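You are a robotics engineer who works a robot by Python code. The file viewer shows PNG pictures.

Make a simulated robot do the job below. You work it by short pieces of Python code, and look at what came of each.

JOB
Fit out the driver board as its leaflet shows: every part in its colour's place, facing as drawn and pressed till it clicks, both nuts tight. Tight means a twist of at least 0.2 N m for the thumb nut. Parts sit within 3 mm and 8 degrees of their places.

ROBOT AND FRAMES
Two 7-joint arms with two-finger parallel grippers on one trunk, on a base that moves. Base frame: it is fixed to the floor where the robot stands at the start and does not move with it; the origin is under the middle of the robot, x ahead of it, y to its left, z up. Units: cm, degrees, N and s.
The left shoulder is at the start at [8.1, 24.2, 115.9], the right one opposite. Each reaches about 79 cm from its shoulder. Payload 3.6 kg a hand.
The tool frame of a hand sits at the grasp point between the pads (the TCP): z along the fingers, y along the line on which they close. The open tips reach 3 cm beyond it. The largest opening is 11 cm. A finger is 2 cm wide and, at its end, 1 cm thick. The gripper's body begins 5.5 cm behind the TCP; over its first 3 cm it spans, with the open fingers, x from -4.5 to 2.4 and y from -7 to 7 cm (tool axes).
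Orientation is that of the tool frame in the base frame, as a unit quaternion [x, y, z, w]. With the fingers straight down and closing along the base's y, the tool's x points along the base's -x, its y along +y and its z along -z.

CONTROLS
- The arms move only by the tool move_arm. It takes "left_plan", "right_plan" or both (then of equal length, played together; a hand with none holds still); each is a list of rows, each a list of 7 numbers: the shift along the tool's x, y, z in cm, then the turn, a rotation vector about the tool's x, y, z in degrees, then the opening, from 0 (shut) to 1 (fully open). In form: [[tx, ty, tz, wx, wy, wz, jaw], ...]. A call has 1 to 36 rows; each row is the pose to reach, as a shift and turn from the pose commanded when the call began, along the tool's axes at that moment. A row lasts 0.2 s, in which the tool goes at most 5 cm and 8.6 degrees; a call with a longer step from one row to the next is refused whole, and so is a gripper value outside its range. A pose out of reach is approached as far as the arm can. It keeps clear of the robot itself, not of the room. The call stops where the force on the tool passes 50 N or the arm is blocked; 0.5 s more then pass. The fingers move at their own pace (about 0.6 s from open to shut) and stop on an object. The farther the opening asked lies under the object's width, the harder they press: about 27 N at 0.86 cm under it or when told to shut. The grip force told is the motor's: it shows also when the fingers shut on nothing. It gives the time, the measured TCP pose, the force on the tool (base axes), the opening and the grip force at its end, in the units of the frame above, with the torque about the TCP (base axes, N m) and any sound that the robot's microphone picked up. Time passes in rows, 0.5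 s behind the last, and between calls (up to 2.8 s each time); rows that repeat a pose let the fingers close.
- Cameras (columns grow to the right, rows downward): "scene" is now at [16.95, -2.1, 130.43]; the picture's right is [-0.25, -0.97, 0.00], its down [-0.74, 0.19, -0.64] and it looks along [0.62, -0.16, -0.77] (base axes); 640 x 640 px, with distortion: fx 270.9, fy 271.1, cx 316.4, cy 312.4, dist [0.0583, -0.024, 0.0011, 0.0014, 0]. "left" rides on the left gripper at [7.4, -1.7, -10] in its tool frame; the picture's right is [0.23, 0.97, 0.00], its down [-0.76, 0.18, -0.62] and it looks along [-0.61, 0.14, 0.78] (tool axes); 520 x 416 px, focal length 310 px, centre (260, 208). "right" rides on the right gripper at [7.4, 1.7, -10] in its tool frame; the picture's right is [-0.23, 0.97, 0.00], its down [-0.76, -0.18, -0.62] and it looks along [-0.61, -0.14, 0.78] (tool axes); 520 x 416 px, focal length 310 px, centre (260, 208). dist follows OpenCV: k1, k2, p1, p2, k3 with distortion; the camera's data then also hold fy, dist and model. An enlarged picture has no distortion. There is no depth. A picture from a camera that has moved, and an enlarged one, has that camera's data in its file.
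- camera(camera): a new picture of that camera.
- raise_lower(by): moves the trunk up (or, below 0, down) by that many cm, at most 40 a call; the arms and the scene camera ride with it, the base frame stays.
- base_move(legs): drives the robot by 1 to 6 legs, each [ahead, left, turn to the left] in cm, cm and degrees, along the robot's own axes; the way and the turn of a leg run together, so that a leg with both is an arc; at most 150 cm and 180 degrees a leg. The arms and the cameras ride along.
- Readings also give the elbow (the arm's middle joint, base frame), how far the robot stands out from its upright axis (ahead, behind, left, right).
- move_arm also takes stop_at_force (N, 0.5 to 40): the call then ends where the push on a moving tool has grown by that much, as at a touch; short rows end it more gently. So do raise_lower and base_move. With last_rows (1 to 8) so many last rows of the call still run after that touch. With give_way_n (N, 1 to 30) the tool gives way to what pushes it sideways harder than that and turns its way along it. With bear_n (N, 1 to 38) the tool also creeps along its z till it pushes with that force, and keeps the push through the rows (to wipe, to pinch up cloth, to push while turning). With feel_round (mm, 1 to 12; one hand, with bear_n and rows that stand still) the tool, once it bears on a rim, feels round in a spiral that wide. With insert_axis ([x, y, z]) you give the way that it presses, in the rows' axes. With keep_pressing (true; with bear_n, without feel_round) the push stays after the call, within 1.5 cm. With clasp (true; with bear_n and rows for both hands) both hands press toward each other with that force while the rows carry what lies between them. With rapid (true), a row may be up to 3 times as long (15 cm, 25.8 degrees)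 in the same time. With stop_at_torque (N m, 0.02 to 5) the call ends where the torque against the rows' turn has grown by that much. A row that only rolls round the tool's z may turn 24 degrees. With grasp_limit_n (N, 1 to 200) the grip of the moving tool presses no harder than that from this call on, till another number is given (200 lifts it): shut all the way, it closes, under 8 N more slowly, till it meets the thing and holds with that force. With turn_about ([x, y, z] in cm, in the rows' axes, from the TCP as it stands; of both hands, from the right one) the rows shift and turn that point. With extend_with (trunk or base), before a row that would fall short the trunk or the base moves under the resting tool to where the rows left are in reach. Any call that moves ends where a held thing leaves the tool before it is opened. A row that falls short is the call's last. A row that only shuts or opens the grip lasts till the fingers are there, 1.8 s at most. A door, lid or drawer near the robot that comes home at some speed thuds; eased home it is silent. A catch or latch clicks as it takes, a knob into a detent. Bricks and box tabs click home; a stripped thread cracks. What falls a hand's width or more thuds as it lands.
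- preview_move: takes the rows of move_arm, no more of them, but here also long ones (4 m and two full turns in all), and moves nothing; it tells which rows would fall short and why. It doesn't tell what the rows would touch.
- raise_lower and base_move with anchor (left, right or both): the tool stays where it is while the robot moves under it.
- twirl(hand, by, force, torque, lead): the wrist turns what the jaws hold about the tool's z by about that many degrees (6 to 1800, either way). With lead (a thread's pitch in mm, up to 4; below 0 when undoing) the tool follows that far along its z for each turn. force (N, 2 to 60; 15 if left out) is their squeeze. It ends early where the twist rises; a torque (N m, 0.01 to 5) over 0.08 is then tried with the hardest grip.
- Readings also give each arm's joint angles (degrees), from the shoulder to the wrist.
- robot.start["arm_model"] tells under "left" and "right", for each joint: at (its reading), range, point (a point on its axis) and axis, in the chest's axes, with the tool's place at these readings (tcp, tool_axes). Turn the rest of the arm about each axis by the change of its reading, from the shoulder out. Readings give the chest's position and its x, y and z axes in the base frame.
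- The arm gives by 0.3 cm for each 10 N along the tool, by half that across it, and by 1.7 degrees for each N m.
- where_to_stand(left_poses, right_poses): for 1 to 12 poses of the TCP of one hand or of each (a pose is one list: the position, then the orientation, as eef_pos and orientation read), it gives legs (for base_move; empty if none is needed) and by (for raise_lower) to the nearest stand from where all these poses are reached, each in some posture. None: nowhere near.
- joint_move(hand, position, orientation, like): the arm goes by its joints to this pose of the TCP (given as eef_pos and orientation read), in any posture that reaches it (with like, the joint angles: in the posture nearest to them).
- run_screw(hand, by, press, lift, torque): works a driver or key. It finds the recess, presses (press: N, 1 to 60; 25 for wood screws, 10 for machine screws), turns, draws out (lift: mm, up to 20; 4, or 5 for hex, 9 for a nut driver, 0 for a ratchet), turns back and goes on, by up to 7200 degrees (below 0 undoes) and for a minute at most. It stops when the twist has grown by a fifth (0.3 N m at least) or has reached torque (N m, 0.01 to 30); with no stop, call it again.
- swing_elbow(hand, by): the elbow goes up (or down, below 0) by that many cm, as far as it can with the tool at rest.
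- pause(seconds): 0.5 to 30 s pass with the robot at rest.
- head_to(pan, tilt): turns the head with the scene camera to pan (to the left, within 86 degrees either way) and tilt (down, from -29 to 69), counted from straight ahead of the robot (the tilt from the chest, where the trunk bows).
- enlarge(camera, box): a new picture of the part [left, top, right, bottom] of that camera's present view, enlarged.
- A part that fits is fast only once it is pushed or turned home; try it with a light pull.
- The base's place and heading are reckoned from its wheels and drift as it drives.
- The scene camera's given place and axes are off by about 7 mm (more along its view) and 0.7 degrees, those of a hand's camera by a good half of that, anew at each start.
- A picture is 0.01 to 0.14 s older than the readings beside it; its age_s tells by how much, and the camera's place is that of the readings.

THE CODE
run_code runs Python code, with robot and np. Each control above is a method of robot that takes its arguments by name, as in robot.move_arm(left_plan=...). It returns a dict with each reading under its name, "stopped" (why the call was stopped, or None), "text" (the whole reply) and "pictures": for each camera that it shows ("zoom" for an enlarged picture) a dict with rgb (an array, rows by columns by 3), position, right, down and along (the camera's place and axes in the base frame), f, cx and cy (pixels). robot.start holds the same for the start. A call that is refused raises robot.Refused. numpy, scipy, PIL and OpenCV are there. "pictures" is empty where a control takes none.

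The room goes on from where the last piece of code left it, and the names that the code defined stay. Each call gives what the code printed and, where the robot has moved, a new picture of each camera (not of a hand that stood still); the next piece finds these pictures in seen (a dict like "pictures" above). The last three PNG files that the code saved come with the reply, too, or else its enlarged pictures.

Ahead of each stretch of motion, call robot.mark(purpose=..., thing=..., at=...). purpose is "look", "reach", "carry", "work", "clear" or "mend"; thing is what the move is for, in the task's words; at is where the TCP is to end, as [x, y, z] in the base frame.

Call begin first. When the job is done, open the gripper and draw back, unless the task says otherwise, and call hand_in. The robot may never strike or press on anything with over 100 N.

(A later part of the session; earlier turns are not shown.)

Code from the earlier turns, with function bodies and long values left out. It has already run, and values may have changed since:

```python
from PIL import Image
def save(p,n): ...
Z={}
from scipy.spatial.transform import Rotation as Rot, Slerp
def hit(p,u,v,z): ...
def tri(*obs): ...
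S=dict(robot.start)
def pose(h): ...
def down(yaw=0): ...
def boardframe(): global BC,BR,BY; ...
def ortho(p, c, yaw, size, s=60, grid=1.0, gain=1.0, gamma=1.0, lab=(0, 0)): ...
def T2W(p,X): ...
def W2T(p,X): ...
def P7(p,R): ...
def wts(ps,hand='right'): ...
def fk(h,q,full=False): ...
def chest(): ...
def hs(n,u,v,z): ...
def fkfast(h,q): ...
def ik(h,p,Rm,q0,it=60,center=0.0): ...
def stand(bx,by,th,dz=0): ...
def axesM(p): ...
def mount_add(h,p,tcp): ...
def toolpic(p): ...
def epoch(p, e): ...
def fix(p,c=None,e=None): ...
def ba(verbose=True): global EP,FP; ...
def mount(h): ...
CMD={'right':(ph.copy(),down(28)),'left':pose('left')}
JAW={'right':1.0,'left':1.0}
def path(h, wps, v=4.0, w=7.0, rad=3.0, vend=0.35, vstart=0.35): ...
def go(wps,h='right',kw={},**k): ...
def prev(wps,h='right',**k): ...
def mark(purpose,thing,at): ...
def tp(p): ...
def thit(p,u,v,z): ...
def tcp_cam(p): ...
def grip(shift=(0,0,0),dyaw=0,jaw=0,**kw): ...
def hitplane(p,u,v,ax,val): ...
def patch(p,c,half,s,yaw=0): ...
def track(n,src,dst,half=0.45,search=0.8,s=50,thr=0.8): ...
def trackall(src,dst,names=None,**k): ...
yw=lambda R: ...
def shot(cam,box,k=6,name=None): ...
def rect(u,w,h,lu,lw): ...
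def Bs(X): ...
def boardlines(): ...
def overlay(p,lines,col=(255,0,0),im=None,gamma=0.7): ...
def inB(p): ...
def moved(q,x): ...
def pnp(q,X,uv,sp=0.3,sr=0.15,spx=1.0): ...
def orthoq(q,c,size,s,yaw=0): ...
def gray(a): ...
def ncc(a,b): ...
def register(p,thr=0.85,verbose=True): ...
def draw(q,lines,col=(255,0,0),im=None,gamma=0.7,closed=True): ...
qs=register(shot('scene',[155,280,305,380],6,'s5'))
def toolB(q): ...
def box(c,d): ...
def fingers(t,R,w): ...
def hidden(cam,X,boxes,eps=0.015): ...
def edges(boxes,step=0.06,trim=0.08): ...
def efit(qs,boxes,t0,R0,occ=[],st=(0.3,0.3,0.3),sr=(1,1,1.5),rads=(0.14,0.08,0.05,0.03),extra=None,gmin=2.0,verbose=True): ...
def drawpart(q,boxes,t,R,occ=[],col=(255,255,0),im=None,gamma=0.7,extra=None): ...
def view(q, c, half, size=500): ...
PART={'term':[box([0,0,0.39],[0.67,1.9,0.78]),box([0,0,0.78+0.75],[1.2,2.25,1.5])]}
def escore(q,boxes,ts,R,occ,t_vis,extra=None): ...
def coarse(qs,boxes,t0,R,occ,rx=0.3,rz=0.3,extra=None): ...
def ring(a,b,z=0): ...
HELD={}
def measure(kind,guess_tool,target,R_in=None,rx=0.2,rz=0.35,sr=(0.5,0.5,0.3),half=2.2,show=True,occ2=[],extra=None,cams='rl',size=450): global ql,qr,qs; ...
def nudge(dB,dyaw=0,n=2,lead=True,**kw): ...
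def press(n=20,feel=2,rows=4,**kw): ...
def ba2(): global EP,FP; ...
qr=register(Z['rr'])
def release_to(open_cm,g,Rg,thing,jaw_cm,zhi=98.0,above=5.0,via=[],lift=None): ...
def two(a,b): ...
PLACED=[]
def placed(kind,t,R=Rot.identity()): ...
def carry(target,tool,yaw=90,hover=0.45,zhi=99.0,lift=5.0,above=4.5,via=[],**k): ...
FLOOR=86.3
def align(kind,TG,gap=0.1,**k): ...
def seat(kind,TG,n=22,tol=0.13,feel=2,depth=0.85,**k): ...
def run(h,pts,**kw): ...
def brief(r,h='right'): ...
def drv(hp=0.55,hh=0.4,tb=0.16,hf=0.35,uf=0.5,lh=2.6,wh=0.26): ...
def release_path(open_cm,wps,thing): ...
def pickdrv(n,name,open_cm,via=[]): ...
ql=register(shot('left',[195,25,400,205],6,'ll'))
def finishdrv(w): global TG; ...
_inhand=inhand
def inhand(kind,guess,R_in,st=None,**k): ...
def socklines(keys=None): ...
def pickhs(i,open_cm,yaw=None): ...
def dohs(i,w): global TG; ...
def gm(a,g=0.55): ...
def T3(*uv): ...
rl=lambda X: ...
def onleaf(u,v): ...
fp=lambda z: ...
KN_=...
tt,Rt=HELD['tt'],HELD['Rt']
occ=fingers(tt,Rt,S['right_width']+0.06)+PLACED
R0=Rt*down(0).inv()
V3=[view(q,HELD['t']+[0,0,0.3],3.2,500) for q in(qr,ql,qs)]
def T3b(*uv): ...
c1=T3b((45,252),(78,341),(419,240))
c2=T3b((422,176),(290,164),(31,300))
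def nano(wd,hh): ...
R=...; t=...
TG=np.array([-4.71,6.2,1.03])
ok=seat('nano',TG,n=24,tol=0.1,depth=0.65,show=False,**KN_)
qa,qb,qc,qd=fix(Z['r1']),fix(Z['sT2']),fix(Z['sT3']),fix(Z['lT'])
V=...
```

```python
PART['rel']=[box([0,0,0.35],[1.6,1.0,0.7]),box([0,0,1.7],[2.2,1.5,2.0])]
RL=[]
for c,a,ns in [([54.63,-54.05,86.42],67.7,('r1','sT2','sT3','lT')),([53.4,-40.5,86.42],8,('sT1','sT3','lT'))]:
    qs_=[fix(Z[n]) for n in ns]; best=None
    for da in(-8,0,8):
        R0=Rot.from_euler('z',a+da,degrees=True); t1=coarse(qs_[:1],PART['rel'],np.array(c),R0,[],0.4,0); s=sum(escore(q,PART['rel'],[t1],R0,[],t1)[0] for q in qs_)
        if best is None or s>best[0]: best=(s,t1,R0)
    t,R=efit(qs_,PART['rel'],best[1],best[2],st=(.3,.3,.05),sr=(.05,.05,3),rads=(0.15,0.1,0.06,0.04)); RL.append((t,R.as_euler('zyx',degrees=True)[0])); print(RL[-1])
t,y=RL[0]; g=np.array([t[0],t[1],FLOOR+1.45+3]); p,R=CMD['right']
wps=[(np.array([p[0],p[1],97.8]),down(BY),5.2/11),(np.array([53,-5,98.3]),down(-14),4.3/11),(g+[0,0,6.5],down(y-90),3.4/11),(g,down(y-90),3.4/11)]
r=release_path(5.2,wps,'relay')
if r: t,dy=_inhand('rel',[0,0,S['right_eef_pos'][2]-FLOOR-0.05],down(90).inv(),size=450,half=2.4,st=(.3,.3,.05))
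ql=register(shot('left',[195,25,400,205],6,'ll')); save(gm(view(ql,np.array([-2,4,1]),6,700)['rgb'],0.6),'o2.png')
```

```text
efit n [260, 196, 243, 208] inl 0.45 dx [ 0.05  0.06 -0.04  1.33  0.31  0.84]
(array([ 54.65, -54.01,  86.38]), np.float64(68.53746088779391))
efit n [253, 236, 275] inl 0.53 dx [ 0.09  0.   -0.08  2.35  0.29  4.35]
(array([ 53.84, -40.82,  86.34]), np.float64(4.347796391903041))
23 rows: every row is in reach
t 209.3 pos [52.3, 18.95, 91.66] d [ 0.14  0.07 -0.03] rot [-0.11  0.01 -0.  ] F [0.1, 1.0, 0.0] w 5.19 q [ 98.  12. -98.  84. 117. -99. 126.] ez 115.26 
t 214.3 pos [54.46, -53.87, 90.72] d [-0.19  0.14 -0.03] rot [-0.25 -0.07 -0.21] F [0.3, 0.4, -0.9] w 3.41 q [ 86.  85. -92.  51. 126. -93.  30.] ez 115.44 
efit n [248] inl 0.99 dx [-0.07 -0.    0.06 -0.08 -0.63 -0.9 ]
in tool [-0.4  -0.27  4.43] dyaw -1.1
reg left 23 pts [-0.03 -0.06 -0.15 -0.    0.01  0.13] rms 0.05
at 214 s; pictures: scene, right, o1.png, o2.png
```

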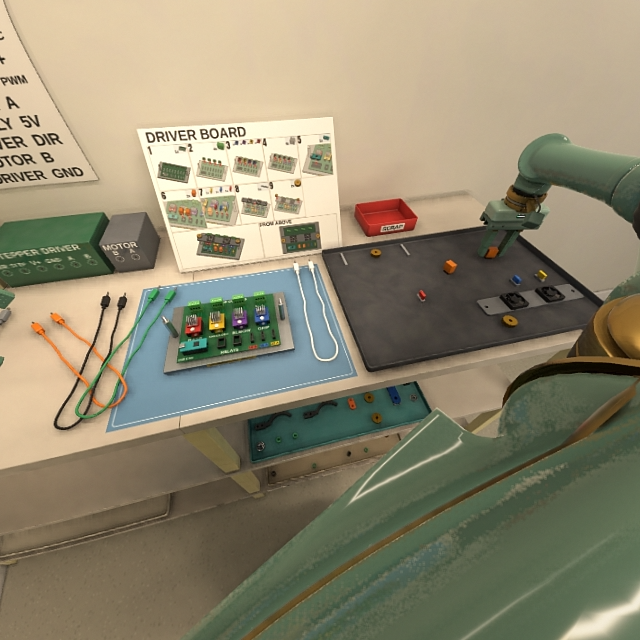

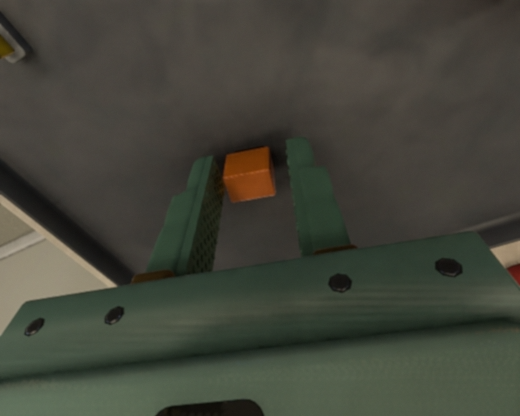

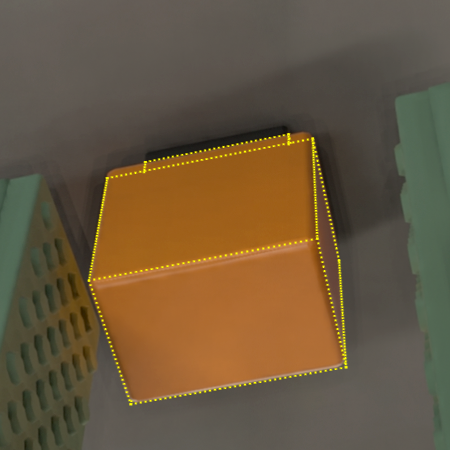

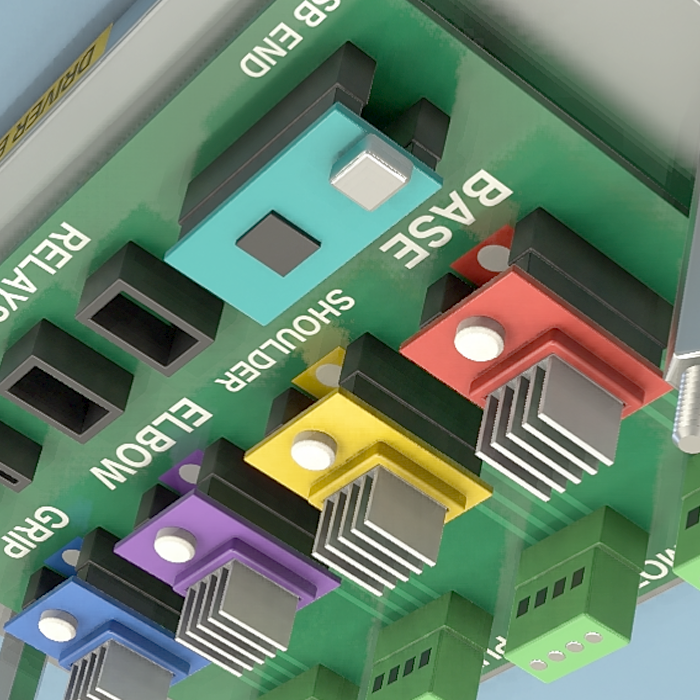

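```python
PART['rel']=[box([0,0,0.35],[1.6,1.0,0.7]),box([0,0,1.8],[2.2,1.5,2.2])]
t,dy=_inhand('rel',t,down(90).inv(),rx=0.2,show=False,st=(.3,.3,.05))
r=grip((t[0],t[1],0),dy if abs(dy)>1.5 else 0)
t,dy=_inhand('rel',[0,0,t[2]],down(90).inv(),rx=0.2,yaws=(0,),show=False,st=(.3,.3,.05))
TG=np.array([-4.7,-1.45,0.83]); KR=dict(occ2=PLACED,half=2.4,size=450,cams='rl',sr=(0.3,0.3,0.2))
r=carry(TG+[-0.05,-0.08,0],t,hover=0.55,lift=4.5,zhi=99,above=3)
if r: measure('rel',t,TG,rx=0.2,rz=0.3,**KR)
```

```text
efit n [301] inl 0.99 dx [-0.13 -0.05  0.21 -0.01 -0.34 -2.95]
in tool [-0.39 -0.28  4.64] dyaw -1.05
t 214.9 pos [54.81, -54.35, 90.8] d [-0.11  0.06  0.05] rot [-0.11  0.02  0.03] F [-0.2, 0.1, -0.4] w 2.09 q [ 86.  84. -91.  48. 127. -94.  28.] ez 115.16 
efit n [141] inl 0.99 dx [-0.06 -0.02  0.1  -0.01 -0.12  0.45]
in tool [-0.11 -0.07  4.74] dyaw -0.45
21 rows: every row is in reach
t 219.6 pos [50.62, 11.21, 93.72] d [-0.03 -0.04 -0.1 ] rot [-0.09 -0.07  0.02] F [0.7, -1.1, 0.6] w 2.09 q [  90.   28.  -85.  101.  119. -113.   44.] ez 112.01 
reg right 7 pts [-0.13 -0.03  0.09 -0.08 -0.03  0.05] rms 0.44
reg left 21 pts [-0.04 -0.05 -0.15 -0.    0.01  0.13] rms 0.07
efit n [113, 138] inl 0.8 dx [-0.03  0.01 -0.01  0.02  0.03  0.01]
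part [-4.91 -1.61  1.55] rot [-0.06 -0.01 -0.01] tool rot [-0.08 -0.03 -0.01] in tool [0.01 0.   4.49] to target [ 0.21  0.16 -0.72]
at 220 s; pictures: scene, right, o1.png
```

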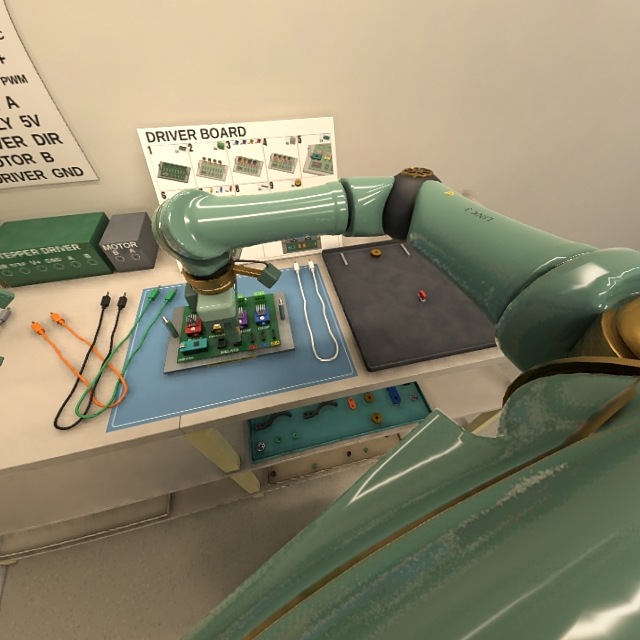

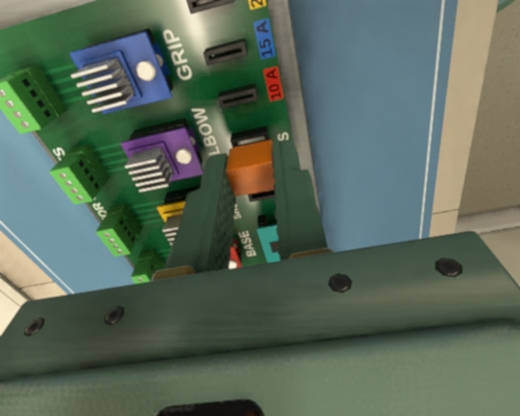

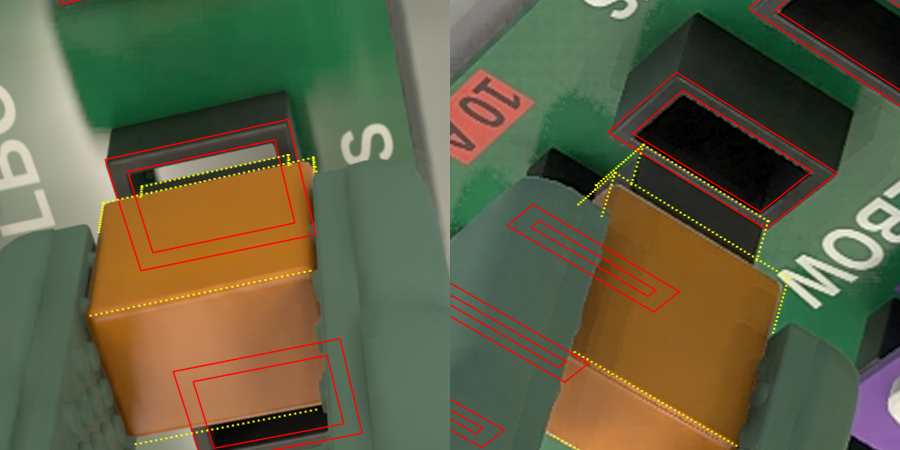

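```python
PART['rel']=[box([0,0,0.375],[1.6,1.0,0.75]),box([0,0,0.75+1.05],[2.2,1.5,2.1])]
measure('rel',HELD['tool'],TG,rx=0.1,rz=0.15,show=False,**KR)
KR['size']=350
ok=seat('rel',TG,n=22,tol=0.1,depth=0.8,**KR); print(ok)
```

```text
reg right 7 pts [-0.13 -0.03  0.09 -0.08 -0.03  0.05] rms 0.39
reg left 21 pts [-0.04 -0.05 -0.15 -0.    0.01  0.13] rms 0.07
efit n [141, 163] inl 0.73 dx [-0.    0.01  0.01  0.28  0.   -0.  ]
part [-4.91 -1.63  1.57] rot [ 0.21 -0.03 -0.02] tool rot [-0.07 -0.03 -0.01] in tool [0.03 0.   4.47] to target [ 0.21  0.18 -0.74]
t 220.1 pos [50.79, 11.48, 93.08] d [-0.    0.09 -0.1 ] rot [-0.09 -0.07  0.18] F [1.0, 1.2, 0.2] w 2.09 q [  89.   27.  -85.  100.  118. -112.   43.] ez 111.67 
reg right 7 pts [ 0.03  0.01  0.11 -0.03 -0.04  0.02] rms 0.35
reg left 20 pts [-0.03 -0.05 -0.15 -0.01  0.01  0.11] rms 0.07
efit n [141, 165] inl 0.82 dx [ 0.    0.03  0.    0.95 -0.03 -0.02]
part [-4.79 -1.41  0.95] rot [ 0.86 -0.1  -0.01] tool rot [-0.09 -0.08  0.02] in tool [0.   0.   4.46] to target [ 0.09 -0.04 -0.12]
cmd [ 0.12  0.16 -0.64] got [ 0.13  0.22 -0.62]
t 237.1 pos [50.62, 11.54, 92.54] d [0. 0. 0.] rot [0. 0. 0.] F [3.7, 0.1, 6.3] w 2.09 q [  89.   27.  -86.  100.  116. -110.   43.] ez 112.12 ['the right tool went since the first touch: [-0.01, 0.01, -0.32]']
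went [-0.18  0.03 -0.54]
elbow [46.39, -17.43, 112.12]
False
at 237 s; pictures: scene, right, o1.png
```

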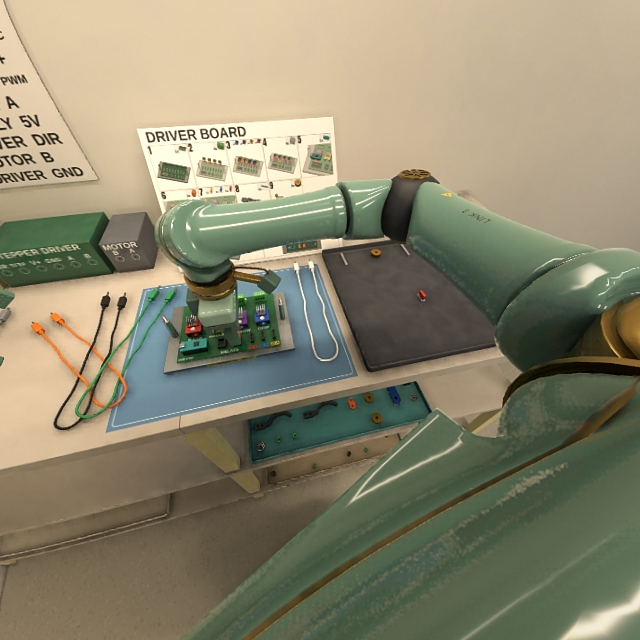

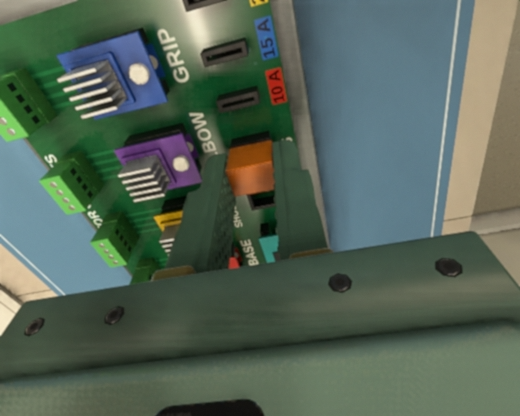

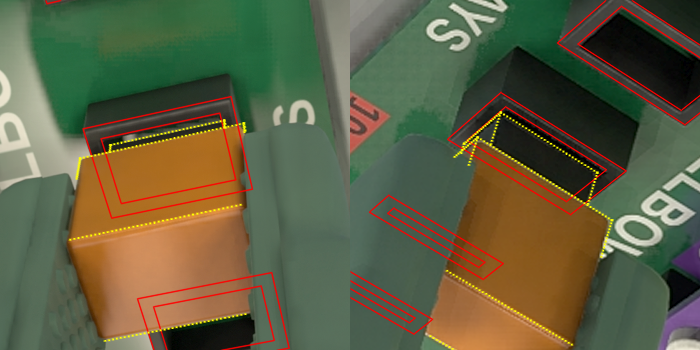

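```python
KR['size']=450
measure('rel',HELD['tool'],[-4.7,-1.45,0.08],rx=0.15,rz=0.2,**dict(KR,sr=(2,2,1)));
```

```text
reg right 7 pts [ 0.04  0.01 -0.   -0.1  -0.08  0.11] rms 0.52
reg left 20 pts [-0.04 -0.05 -0.13 -0.    0.    0.11] rms 0.07
efit n [140, 132] inl 0.87 dx [ 0.01  0.04  0.    0.76 -0.09 -0.09]
part [-4.74 -1.42  0.45] rot [ 0.76 -0.46 -0.62] tool rot [ 0.   -0.37 -0.53] in tool [ 0.01 -0.01  4.46] to target [ 0.04 -0.03 -0.37]
at 237 s; pictures: o1.png
```

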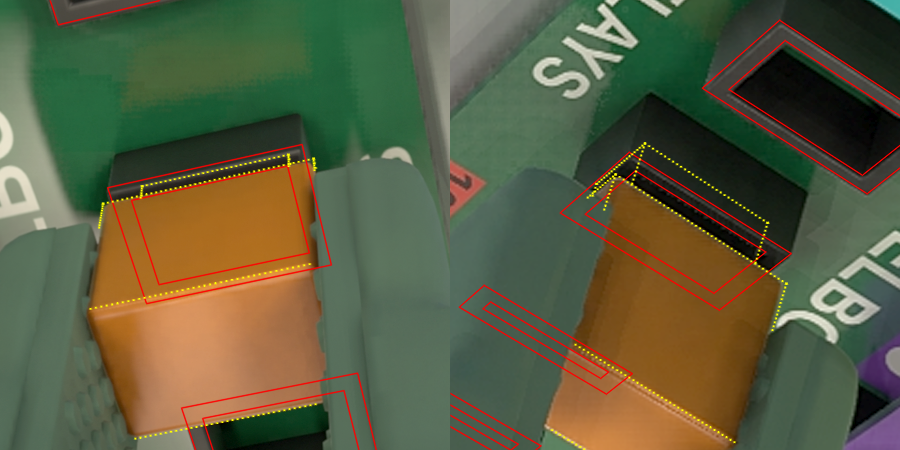

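```python
mark('work','relay',CMD['right'][0]-[0,0,0.37])
r=press(24,0,rows=6); print(r.get('right_mean force'))
measure('rel',HELD['tool'],[-4.7,-1.45,0.08],rx=0.15,rz=0.2,**dict(KR,size=350));
```

```text
t 238.4 pos [50.86, 11.53, 92.33] d [0. 0. 0.] rot [0. 0. 0.] F [5.4, -2.8, 24.2] w 2.09 q [  89.   27.  -87.  100.  115. -110.   42.] ez 111.51 ['heard: snap']
went [ 0.24  0.03 -0.21]
[4.44, -1.66, 18.98]
reg right 7 pts [-0.05 -0.03  0.09 -0.02 -0.06  0.11] rms 0.41
reg left 20 pts [-0.05 -0.06 -0.11 -0.08 -0.03  0.13] rms 0.1
efit n [111, 125] inl 0.9 dx [-0.01  0.02 -0.01  0.61  0.07  0.04]
part [-4.75 -1.43  0.2 ] rot [ 0.59 -1.01 -0.18] tool rot [-0.02 -1.08 -0.21] in tool [0.03 0.01 4.45] to target [ 0.05 -0.02 -0.12]
at 238 s; pictures: scene, o1.png
```

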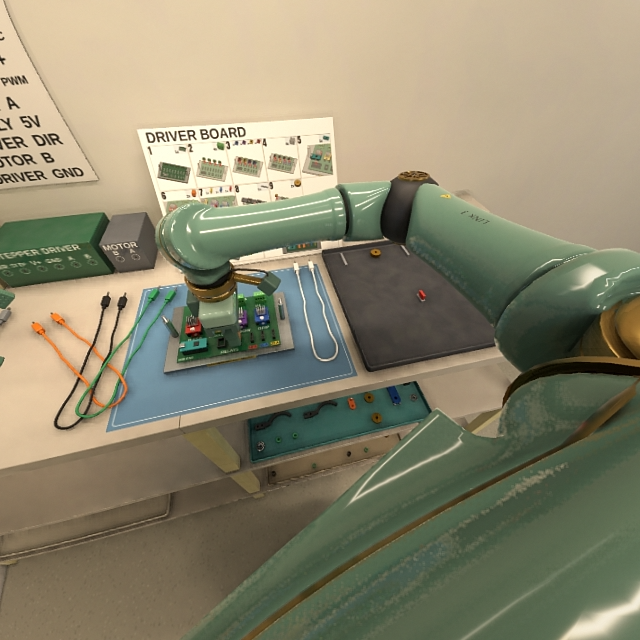

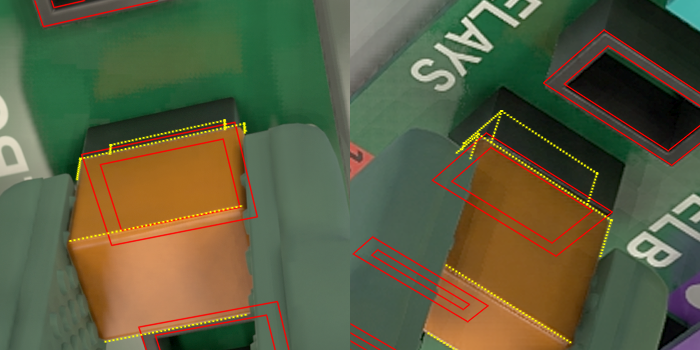

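```python
placed('rel',[-4.7,-1.45,0.2])
def release_path(open_cm,wps,thing):
    p,R=CMD['right']; j=JAW['right']; JAW['right']=open_cm/11; ok=prev(wps); JAW['right']=j
    if not ok: return None
    mark('clear',HELD.get('thing','part'),p); run('right',[(p,R,open_cm/11)])
    if np.linalg.norm(pose('right')[0]-p)>0.3: CMD['right']=pose('right')
    mark('reach',thing,wps[-1][0]); HELD['thing']=thing
    return run('right',path('right',wps))
t,y=RL[1]; g=np.array([53.7,-40.7,FLOOR+1.45+3]); y=5; p,R=CMD['right']
wps=[(np.array([p[0],p[1],98.3]),down(BY+90),3.0/11),(g+[0,0,7.3],down(y+90),3.5/11),(g,down(y+90),3.5/11)]
r=release_path(3.0,wps,'relay')
if r:
    t,dy=_inhand('rel',[0,0,S['right_eef_pos'][2]-FLOOR-0.05],down(90).inv(),size=350,half=2.4,st=(.3,.3,.01),yaws=(-6,-4,-2,0,2,4,6)); a=np.array(Image.open('o1.png'))
    ql=register(shot('left',[195,25,400,205],6,'ll')); save(np.hstack([a,gm(view(ql,np.array([-4.7,-1.45,1.3]),2.3,350)['rgb'],0.45)]),'o1.png')
```

```text
18 rows: every row is in reach
t 239.9 pos [50.85, 11.49, 92.35] d [-0.01 -0.04  0.02] rot [-0.14  0.34 -0.  ] F [0.6, 1.0, 0.4] w 3.01 q [  89.   27.  -87.  101.  116. -110.   42.] ez 111.44 
t 243.9 pos [53.6, -40.73, 89.55] d [-0.1  -0.03 -1.2 ] rot [0.04 0.89 0.19] F [-0.2, 0.8, -0.4] w 3.48 q [ 74.  91. -80.  86. 118. -90. -59.] ez 116.29 
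efit n [298] inl 0.98 dx [-0.09 -0.04  0.12  0.65 -0.14 -0.71]
in tool [ 0.18 -0.16  3.32] dyaw -1.29
reg left 21 pts [ 0.02 -0.06 -0.15 -0.02 -0.03  0.03] rms 0.06
at 244 s; pictures: scene, right, o1.png
```

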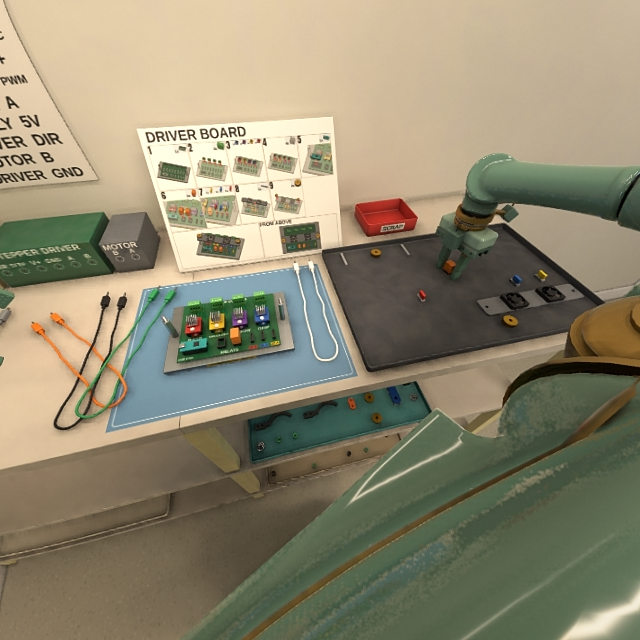

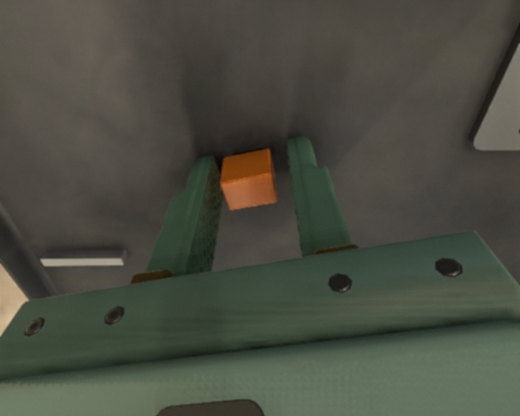

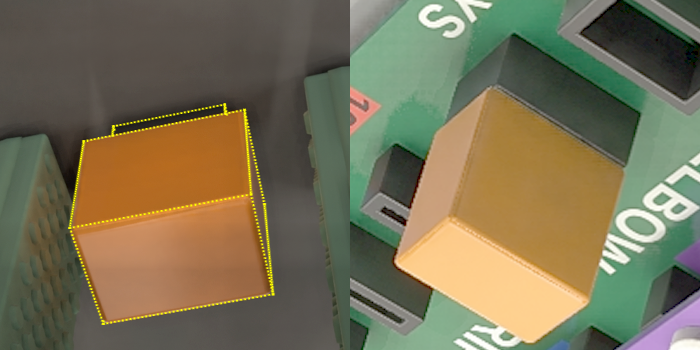

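```python
print(tcp_cam(shot('right',[170,70,350,250],6,'rh'))[0])
p,R=CMD['right']; R2=Rot.from_euler('z',-1.3,degrees=True)*R
r=run('right',[(p+R.apply([0.2,-0.14,-0.6]),R2,JAW['right']),(p+R.apply([0.2,-0.14,-1.15]),R2,JAW['right'])])
t,dy=_inhand('rel',[0,0,S['right_eef_pos'][2]-FLOOR-0.05],down(90).inv(),size=300,half=2.4,st=(.3,.3,.01))
print(S['chest position'],S['chest axes'])
```

```text
[ 53.67 -40.7   89.47]
t 244.7 pos [53.8, -41.04, 90.81] d [-0.06 -0.15 -1.09] rot [-0.11  0.89  0.27] F [-1.4, 0.4, -1.3] w 3.48 q [ 75.  91. -79.  86. 119. -93. -57.] ez 116.46 
efit n [295] inl 0.96 dx [-0.07 -0.03  0.13  0.68 -0.05 -0.02]
in tool [-0.13 -0.06  4.59] dyaw 0.02
[7.63, 9.6, 117.07] [[0.9537, 0.2524, -0.1634], [-0.2558, 0.9667, 0.0002], [0.158, 0.0416, 0.9866]]
at 245 s; pictures: scene, right, o1.png
```

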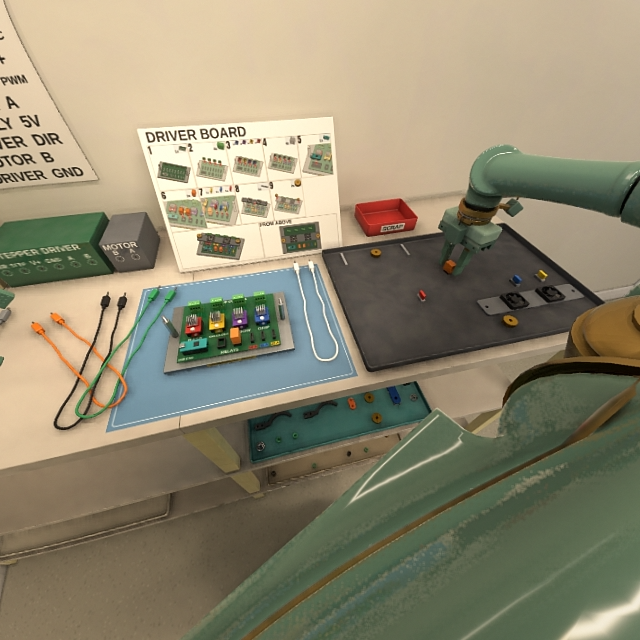

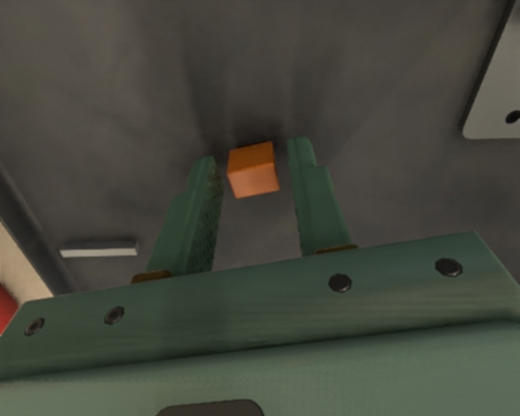

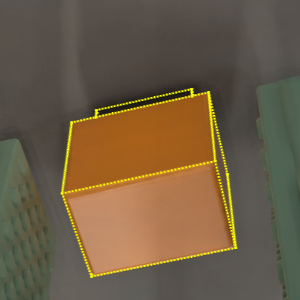

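```python
CMD['right']=pose('right')
r=grip((-0.06,-0.04,0),0)
t,dy=_inhand('rel',[0,0,4.48],down(90).inv(),rx=0.2,yaws=(0,),show=False,st=(.3,.3,.003))
TG=np.array([-4.7,1.45,0.9])
r=carry(TG+[0.0,0,0],t,hover=0.7,lift=4.5,zhi=99.3,above=3)
if r: measure('rel',t,TG,rx=0.2,rz=0.3,**KR)
```

```text
t 245.5 pos [53.79, -40.93, 90.67] d [-0.05  0.05 -0.14] rot [-0.  0.  0.] F [0.6, 0.6, -0.2] w 2.12 q [ 75.  91. -79.  86. 119. -93. -56.] ez 116.46 
efit n [140] inl 0.96 dx [-0.02  0.    0.    0.02 -0.48 -0.68]
in tool [-0.04 -0.02  4.48] dyaw 0.68
18 rows: every row is in reach
t 249.6 pos [51.41, 14.28, 94.01] d [0.19 0.03 0.24] rot [ 0.32 -0.03 -0.14] F [-0.4, -0.1, -1.5] w 2.12 q [  92.   22.  -86.   95.  119. -111.   42.] ez 112.72 
reg right 7 pts [-0.1  -0.04 -0.04 -0.03 -0.04  0.11] rms 0.37
reg left 18 pts [ 0.02 -0.06 -0.15 -0.01 -0.03  0.03] rms 0.07
efit n [138, 167] inl 0.86 dx [ 0.   -0.   -0.    0.09 -0.93  0.06]
part [-4.67  1.59  1.81] rot [ 0.38 -0.88 -0.02] tool rot [ 0.28  0.05 -0.08] in tool [-0.03 -0.02  4.48] to target [-0.03 -0.14 -0.91]
at 250 s; pictures: scene, right, o1.png
```

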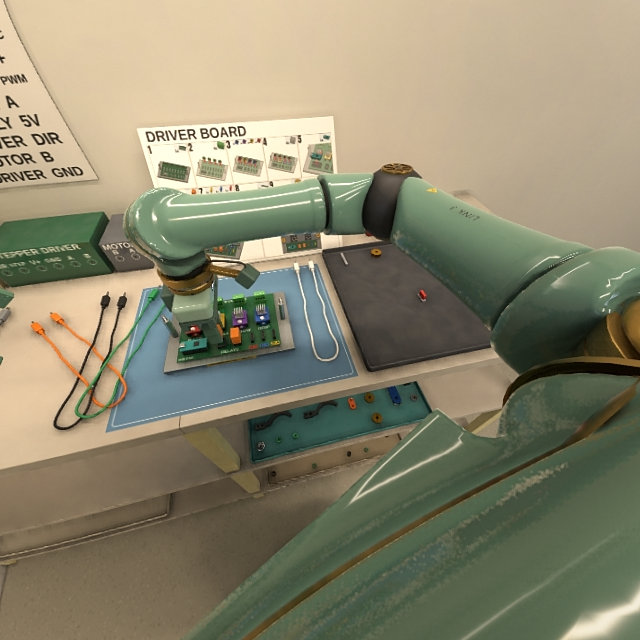

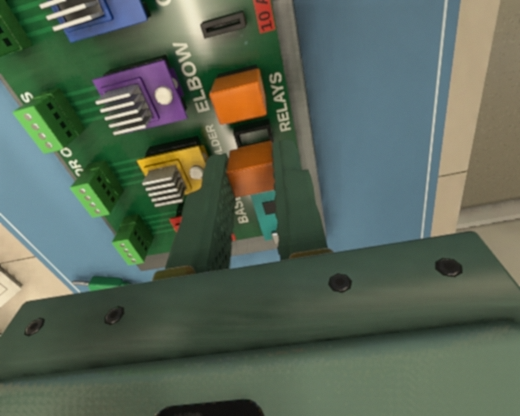

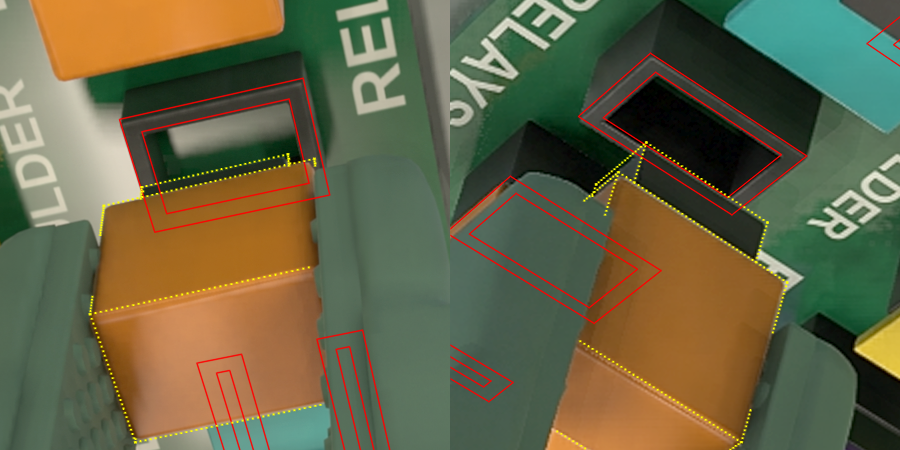

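```python
TG=np.array([-4.72,1.45,0.88]); HELD['err']=TG-HELD['t']
e=align('rel',TG,**dict(KR,show=False))
if e>0.09: e=align('rel',TG,**dict(KR,show=False))
if e<=0.09:
    mark('work','relay',CMD['right'][0]-[0,0,0.8]); Rk=CMD['right'][1]
    r=press(22,0,rows=7); print(r.get('right_mean force'))
measure('rel',HELD['tool'],[-4.7,1.45,0.2],rx=0.15,rz=0.2,**dict(KR,size=350));
```

```text
t 250.1 pos [51.3, 14.1, 93.13] d [ 0.13 -0.03  0.18] rot [ 0.34  0.14 -0.14] F [0.2, 0.4, 0.7] w 2.12 q [  90.   22.  -85.   94.  117. -112.   42.] ez 111.59 
reg right 9 pts [ 0.1  -0.01 -0.01 -0.03 -0.08  0.14] rms 0.32
reg left 18 pts [ 0.02 -0.05 -0.14 -0.01 -0.03  0.03] rms 0.08
efit n [137, 167] inl 0.85 dx [ 0.04  0.    0.    0.12 -1.11  0.05]
part [-4.62  1.48  0.93] rot [ 0.37 -1.06 -0.07] tool rot [ 0.25  0.04 -0.12] in tool [-0.03 -0.04  4.48] to target [-0.1  -0.03 -0.05]
cmd [-0.03 -0.13 -0.83] got [ 0.05 -0.11 -0.88]
t 250.4 pos [51.3, 14.1, 93.13] d [ 0.19 -0.01  0.18] rot [ 0.4  -0.11 -0.14] F [-0.1, 0.1, 1.0] w 2.12 q [  90.   22.  -85.   94.  117. -111.   42.] ez 111.59 
reg right 9 pts [ 0.1  -0.01 -0.01 -0.02 -0.08  0.14] rms 0.32
reg left 18 pts [ 0.01 -0.05 -0.15 -0.01 -0.03  0.03] rms 0.08
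efit n [160, 189] inl 0.87 dx [ 0.02 -0.    0.    0.1  -0.82  0.06]
part [-4.62  1.48  0.93] rot [ 0.38 -0.79 -0.04] tool rot [ 0.27  0.03 -0.1 ] in tool [-0.03 -0.04  4.48] to target [-0.1  -0.03 -0.05]
cmd [-0.06 -0.03  0.  ] got [-0. -0.  0.]
reg right 9 pts [ 0.1  -0.01 -0.01 -0.02 -0.08  0.14] rms 0.32
reg left 18 pts [ 0.01 -0.05 -0.15 -0.01 -0.03  0.03] rms 0.08
efit n [162, 189] inl 0.86 dx [ 0.02  0.    0.    0.11 -0.86  0.24]
part [-4.62  1.48  0.93] rot [ 0.38 -0.83  0.14] tool rot [ 0.27  0.03 -0.1 ] in tool [-0.03 -0.04  4.48] to target [-0.08 -0.03 -0.73]
at 250 s; pictures: scene, right, o1.png
```

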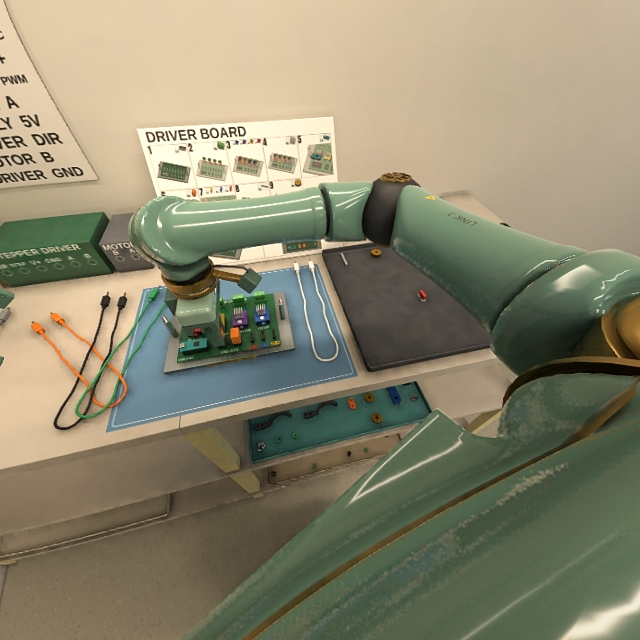

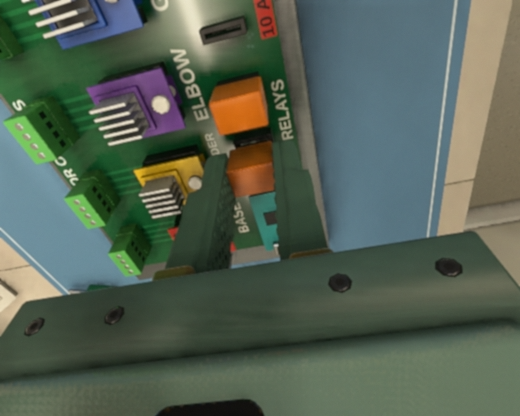

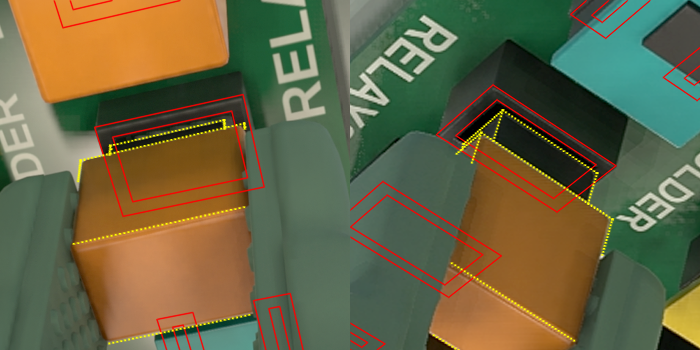

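```python
mark('work','relay',CMD['right'][0]-[0,0,0.75]); p,R=CMD['right']; z0=pose('right')[0]
r=run('right',[(p+BR.apply([-0.04,0,0]),R,0)]*7,bear_n=22); print(BR.inv().apply(pose('right')[0]-z0),r.get('right_mean force'))
measure('rel',HELD['tool'],[-4.7,1.45,0.2],rx=0.15,rz=0.2,**dict(KR,size=350));
```

```text
t 252.0 pos [51.22, 14.15, 92.35] d [0. 0. 0.] rot [0. 0. 0.] F [-0.2, -1.4, 21.7] w 2.08 q [  88.   22.  -85.   94.  116. -111.   41.] ez 111.37 ['heard: snap']
[-0.09  0.04 -0.78] [0.18, -1.14, 15.13]
reg right 8 pts [ 0.01 -0.16  0.04 -0.07 -0.06  0.07] rms 0.32
reg left 18 pts [-0.08 -0.08 -0.09  0.02  0.03  0.14] rms 0.08
efit n [111, 147] inl 0.8 dx [-0.01  0.02 -0.02  0.36 -0.01  0.04]
part [-4.72  1.51  0.16] rot [ 0.73 -0.1  -0.06] tool rot [ 0.37 -0.09 -0.1 ] in tool [-0.05  0.    4.5 ] to target [ 0.02 -0.06  0.04]
at 252 s; pictures: scene, right, o1.png
```

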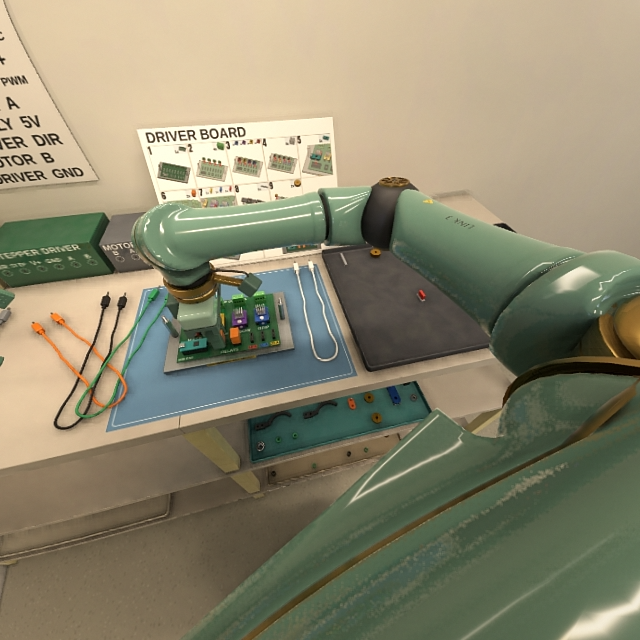

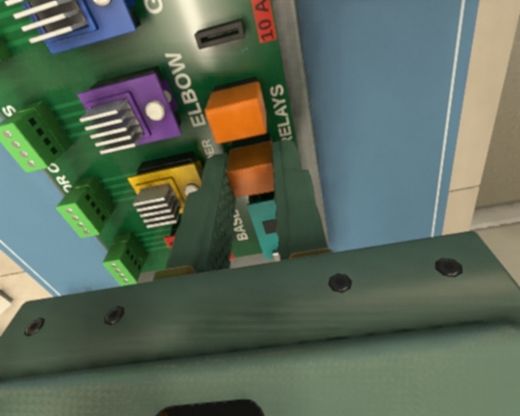

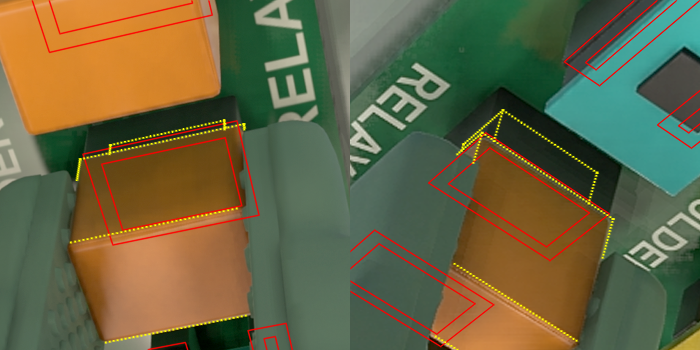

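```python
placed('rel',[-4.7,1.45,0.18])
for u1,u2 in [((683,121),(590,378)),((720,143),(563,380)),((645,304),(552,340)),((604,286),(569,337))]: print(tri((qa,*u1),(qb,*u2)))
def fuse(hb=0.6,H=1.25,hh=0.25,L=1.95,W=0.52,l=1.75,w=0.44):
    return [box([0,0,hb+H-hh/2],[L,W,hh]),box([0,0,hb+(H-hh)/2],[l,w,H-hh])]
PART['fuse']=fuse()
FU={}
for n,c,ns in [('yel',hs('sT3',1327,283,88.3),('r1','sT2','sT3','rT0','lT')),('blue',hs('sT3',1184,309,88.3),('r1','sT2','sT3','rT0','lT')),('red',hs('sT3',630,399,88.3),('sT1','sT3','lT'))]:
    qs_=[fix(Z[k]) for k in ns]; R0=Rot.from_euler('z',BY,degrees=True)
    t,R=efit(qs_,PART['fuse'],c-[0,0,1.85],R0,st=(.3,.3,.3),sr=(.05,.05,3),rads=(0.15,0.1,0.06,0.04)); FU[n]=(t,R.as_euler('zyx',degrees=True)[0]); print(n,FU[n])
    if n=='blue': save(np.hstack([drawpart(view(q,t+[0,0,1],1.7,330),PART['fuse'],t,R,col=(255,0,255)) for q in (qs_[0],qs_[1],qs_[3],qs_[4])]),'o1.png')
```

```text
(array([ 43.  , -58.98,  87.82]), [0.03, 0.03])
(array([ 43.27, -58.38,  87.48]), [0.14, 0.14])
(array([ 44.88, -58.8 ,  88.05]), [0.02, 0.02])
(array([ 44.77, -59.36,  88.17]), [0.03, 0.03])
efit n [51, 135, 166, 62, 62] inl 0.42 dx [ 0.05 -0.11  0.04 -0.    0.    0.28]
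yel (array([ 43.83, -58.79,  86.49]), np.float64(-8.824311569794963))
efit n [65, 154, 173, 60, 57] inl 0.55 dx [ 0.11 -0.14 -0.   -0.    0.    0.56]
blue (array([ 44.78, -52.36,  86.45]), np.float64(-8.541336760509838))
efit n [150, 145, 91] inl 0.73 dx [-0.02  0.04  0.11 -0.01  0.    0.73]
red (array([ 48.31, -29.27,  86.56]), np.float64(-8.375142331193317))
at 252 s; pictures: o1.png
```

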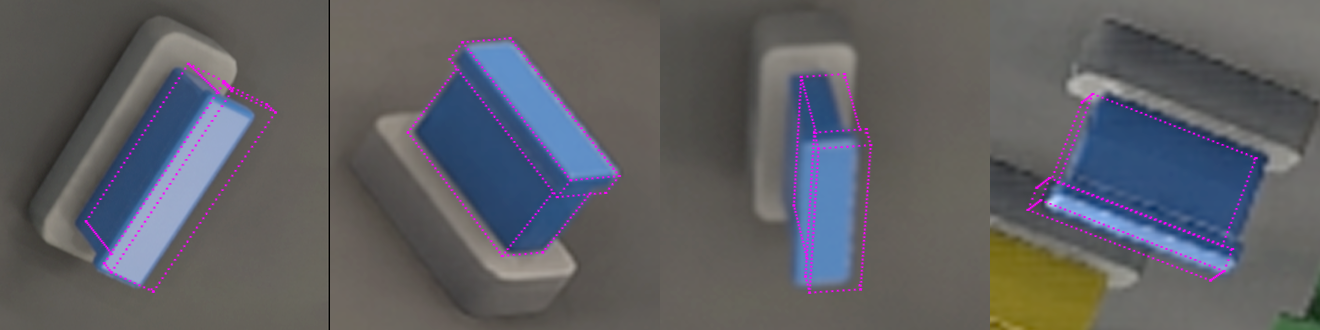

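```python
for n,ns in [('yel',('r1','sT2','sT3','rT0')),('blue',('r1','sT2','sT3','rT0'))]:
    qs_=[fix(Z[k]) for k in ns]; R0=Rot.from_euler('z',BY+0.3,degrees=True)
    t1=coarse(qs_,PART['fuse'],FU[n][0]+[0,0.1,-0.1],R0,[],0.4,0.4)
    t,R=efit(qs_,PART['fuse'],t1,R0,st=(.3,.3,.3),sr=(.05,.05,1),rads=(0.06,0.04)); FU[n]=(t,R.as_euler('zyx',degrees=True)[0]); print(n,FU[n])
def pickfuse(n,name,open_cm,z=90.75):
    t,y=FU[n]; y=BY+0.3; g=np.array([t[0],t[1],z]); p,R=CMD['right']
    wps=[(np.array([p[0],p[1],98.3]),down(yw(R)),open_cm/11),(g+[0,0,7.3],down(y),1.8/11),(g,down(y),1.8/11)]
    r=release_path(open_cm,wps,name)
    if r:
        if np.linalg.norm(pose('right')[0]-CMD['right'][0])>0.35 or np.degrees((pose('right')[1]*CMD['right'][1].inv()).magnitude())>0.4: CMD['right']=pose('right')
        return _inhand('fuse',[0,0,S['right_eef_pos'][2]-FLOOR+0.05],down(0).inv(),size=450,half=1.9,st=(.3,.3,.02),yaws=(-1,0,1))
t,dy=pickfuse('red','red fuse',3.0,z=91.0)
```

```text
efit n [166, 146, 166, 191] inl 0.53 dx [-0.01  0.   -0.   -0.   -0.    1.34]
yel (array([ 43.9 , -58.96,  86.36]), np.float64(-7.459952093884213))
efit n [146, 170, 171, 173] inl 0.62 dx [-0.01 -0.   -0.01 -0.01  0.    0.66]
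blue (array([ 44.84, -52.47,  86.35]), np.float64(-8.138100977984184))
18 rows: every row is in reach
t 253.5 pos [51.2, 14.12, 92.37] d [-0.02 -0.03  0.02] rot [-0.07  0.09  0.  ] F [-0.6, -0.4, 0.3] w 2.95 q [  89.   22.  -86.   94.  116. -111.   42.] ez 111.63 
t 258.0 pos [48.28, -29.24, 90.21] d [-0.03  0.03 -0.79] rot [0.03 0.34 0.31] F [0.5, -0.4, -0.1] w 1.86 q [ 91.  94. -97. 115. 112. -92.  72.] ez 116.17 
efit n [179] inl 0.96 dx [-0.01  0.01  0.   -0.13  0.01 -0.09]
in tool [-0.22 -0.35  3.96] dyaw 0.09
at 258 s; pictures: scene, right, o1.png
```

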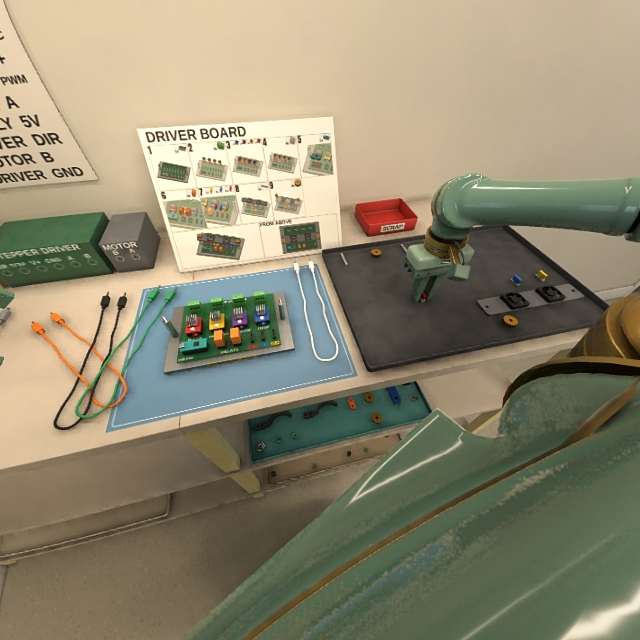

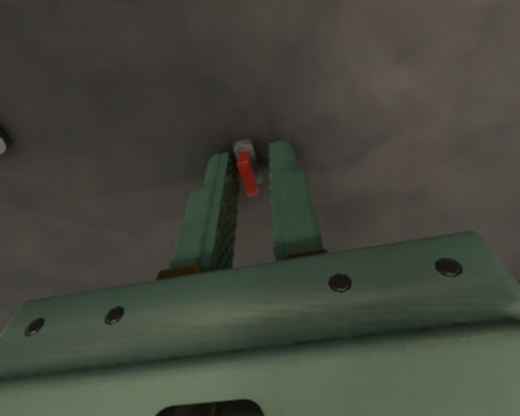

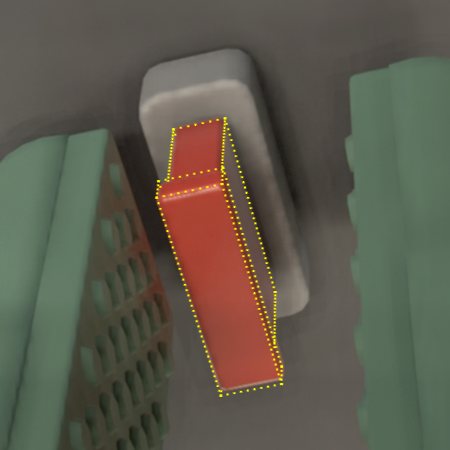

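```python
PART['fuse']=fuse(L=1.9,W=0.5,hh=0.22,l=1.72)
def gripfuse(t):
    p,R=CMD['right']
    for k in range(2):
        if abs(t[1])>0.08 or abs(t[0])>0.2 or abs(t[2]-4.0)>0.12:
            p,R=CMD['right']; run('right',[(p+R.apply([t[0]*0.85,t[1]*0.9,t[2]-4.0]),R,JAW['right'])])
            t,dy=_inhand('fuse',[0,0,S['right_eef_pos'][2]-FLOOR+0.05],down(0).inv(),rx=0.3,show=False,st=(.3,.3,.02),yaws=(0,))
    grip((0,0,0),0)
    return _inhand('fuse',[t[0],0,t[2]],down(0).inv(),rx=0.15,size=350,half=1.9,st=(.3,.3,.02),yaws=(0,))[0]
t=gripfuse(t); print(S['right_ft_force']); a=np.array(Image.open('o1.png')); save(a,'o2.png')
PART['fuseB']=PART['fuse']+[box([0,0,0.3],[1.5,0.1,0.6])]
TG=np.array([-4.7,-4.25,0.85]); KF=dict(R_in=down(0).inv(),occ2=PLACED,half=1.9,size=450,cams='rls',sr=(1,1,0.2))
p,R=CMD['right']
r=carry(TG+[0,-0.03,0],t,yaw=0,hover=0.65,lift=6.5,zhi=99,above=3)
if r: measure('fuse',t,TG,rx=0.15,rz=0.3,**KF)
```

```text
t 259.4 pos [48.5, -29.52, 90.23] d [ 0.08  0.06 -0.02] rot [-0.01 -0.11 -0.11] F [0.4, -0.8, 0.2] w 1.86 q [ 91.  95. -96. 114. 112. -92.  71.] ez 116.52 
efit n [177] inl 0.94 dx [-0.01  0.01 -0.   -0.02  0.02 -0.48]
in tool [-0.04 -0.02  3.98] dyaw 0.48
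t 259.9 pos [48.53, -29.54, 90.28] d [0.11 0.04 0.03] rot [-0.    0.   -0.11] F [-1.4, -0.5, 0.1] w 0.45 q [ 91.  95. -96. 114. 112. -92.  71.] ez 116.52 
efit n [26] inl 0.85 dx [ 0.04  0.02 -0.   -0.01  0.02 -0.02]
in tool [-0.04 -0.01  3.98] dyaw 0.02
[-1.4, -0.5, 0.1]
15 rows: every row is in reach
t 263.3 pos [50.48, 8.6, 93.09] d [ 0.17 -0.04 -0.08] rot [-0.12 -0.11  0.04] F [0.3, -0.7, -0.4] w 0.44 q [  96.   33.  -94.  105.  118. -103.  129.] ez 114.92 
reg right 10 pts [-0.03  0.07  0.07 -0.01  0.01  0.  ] rms 0.15
reg left 18 pts [-0.1   0.07 -0.05  0.08  0.    0.1 ] rms 0.09
reg scene 11 pts [-0.02 -0.05 -0.01 -0.03 -0.01  0.03] rms 0.11
efit n [37, 25, 63] inl 0.9 dx [-0.   -0.01  0.03  0.22  0.23  0.  ]
part [-4.56 -4.14  1.42] rot [ 0.11  0.09 -0.05] tool rot [-0.12 -0.14 -0.06] in tool [ 0.   -0.01  3.93] to target [-0.14 -0.11 -0.57]
at 263 s; pictures: scene, right, o2.png, o1.png
```

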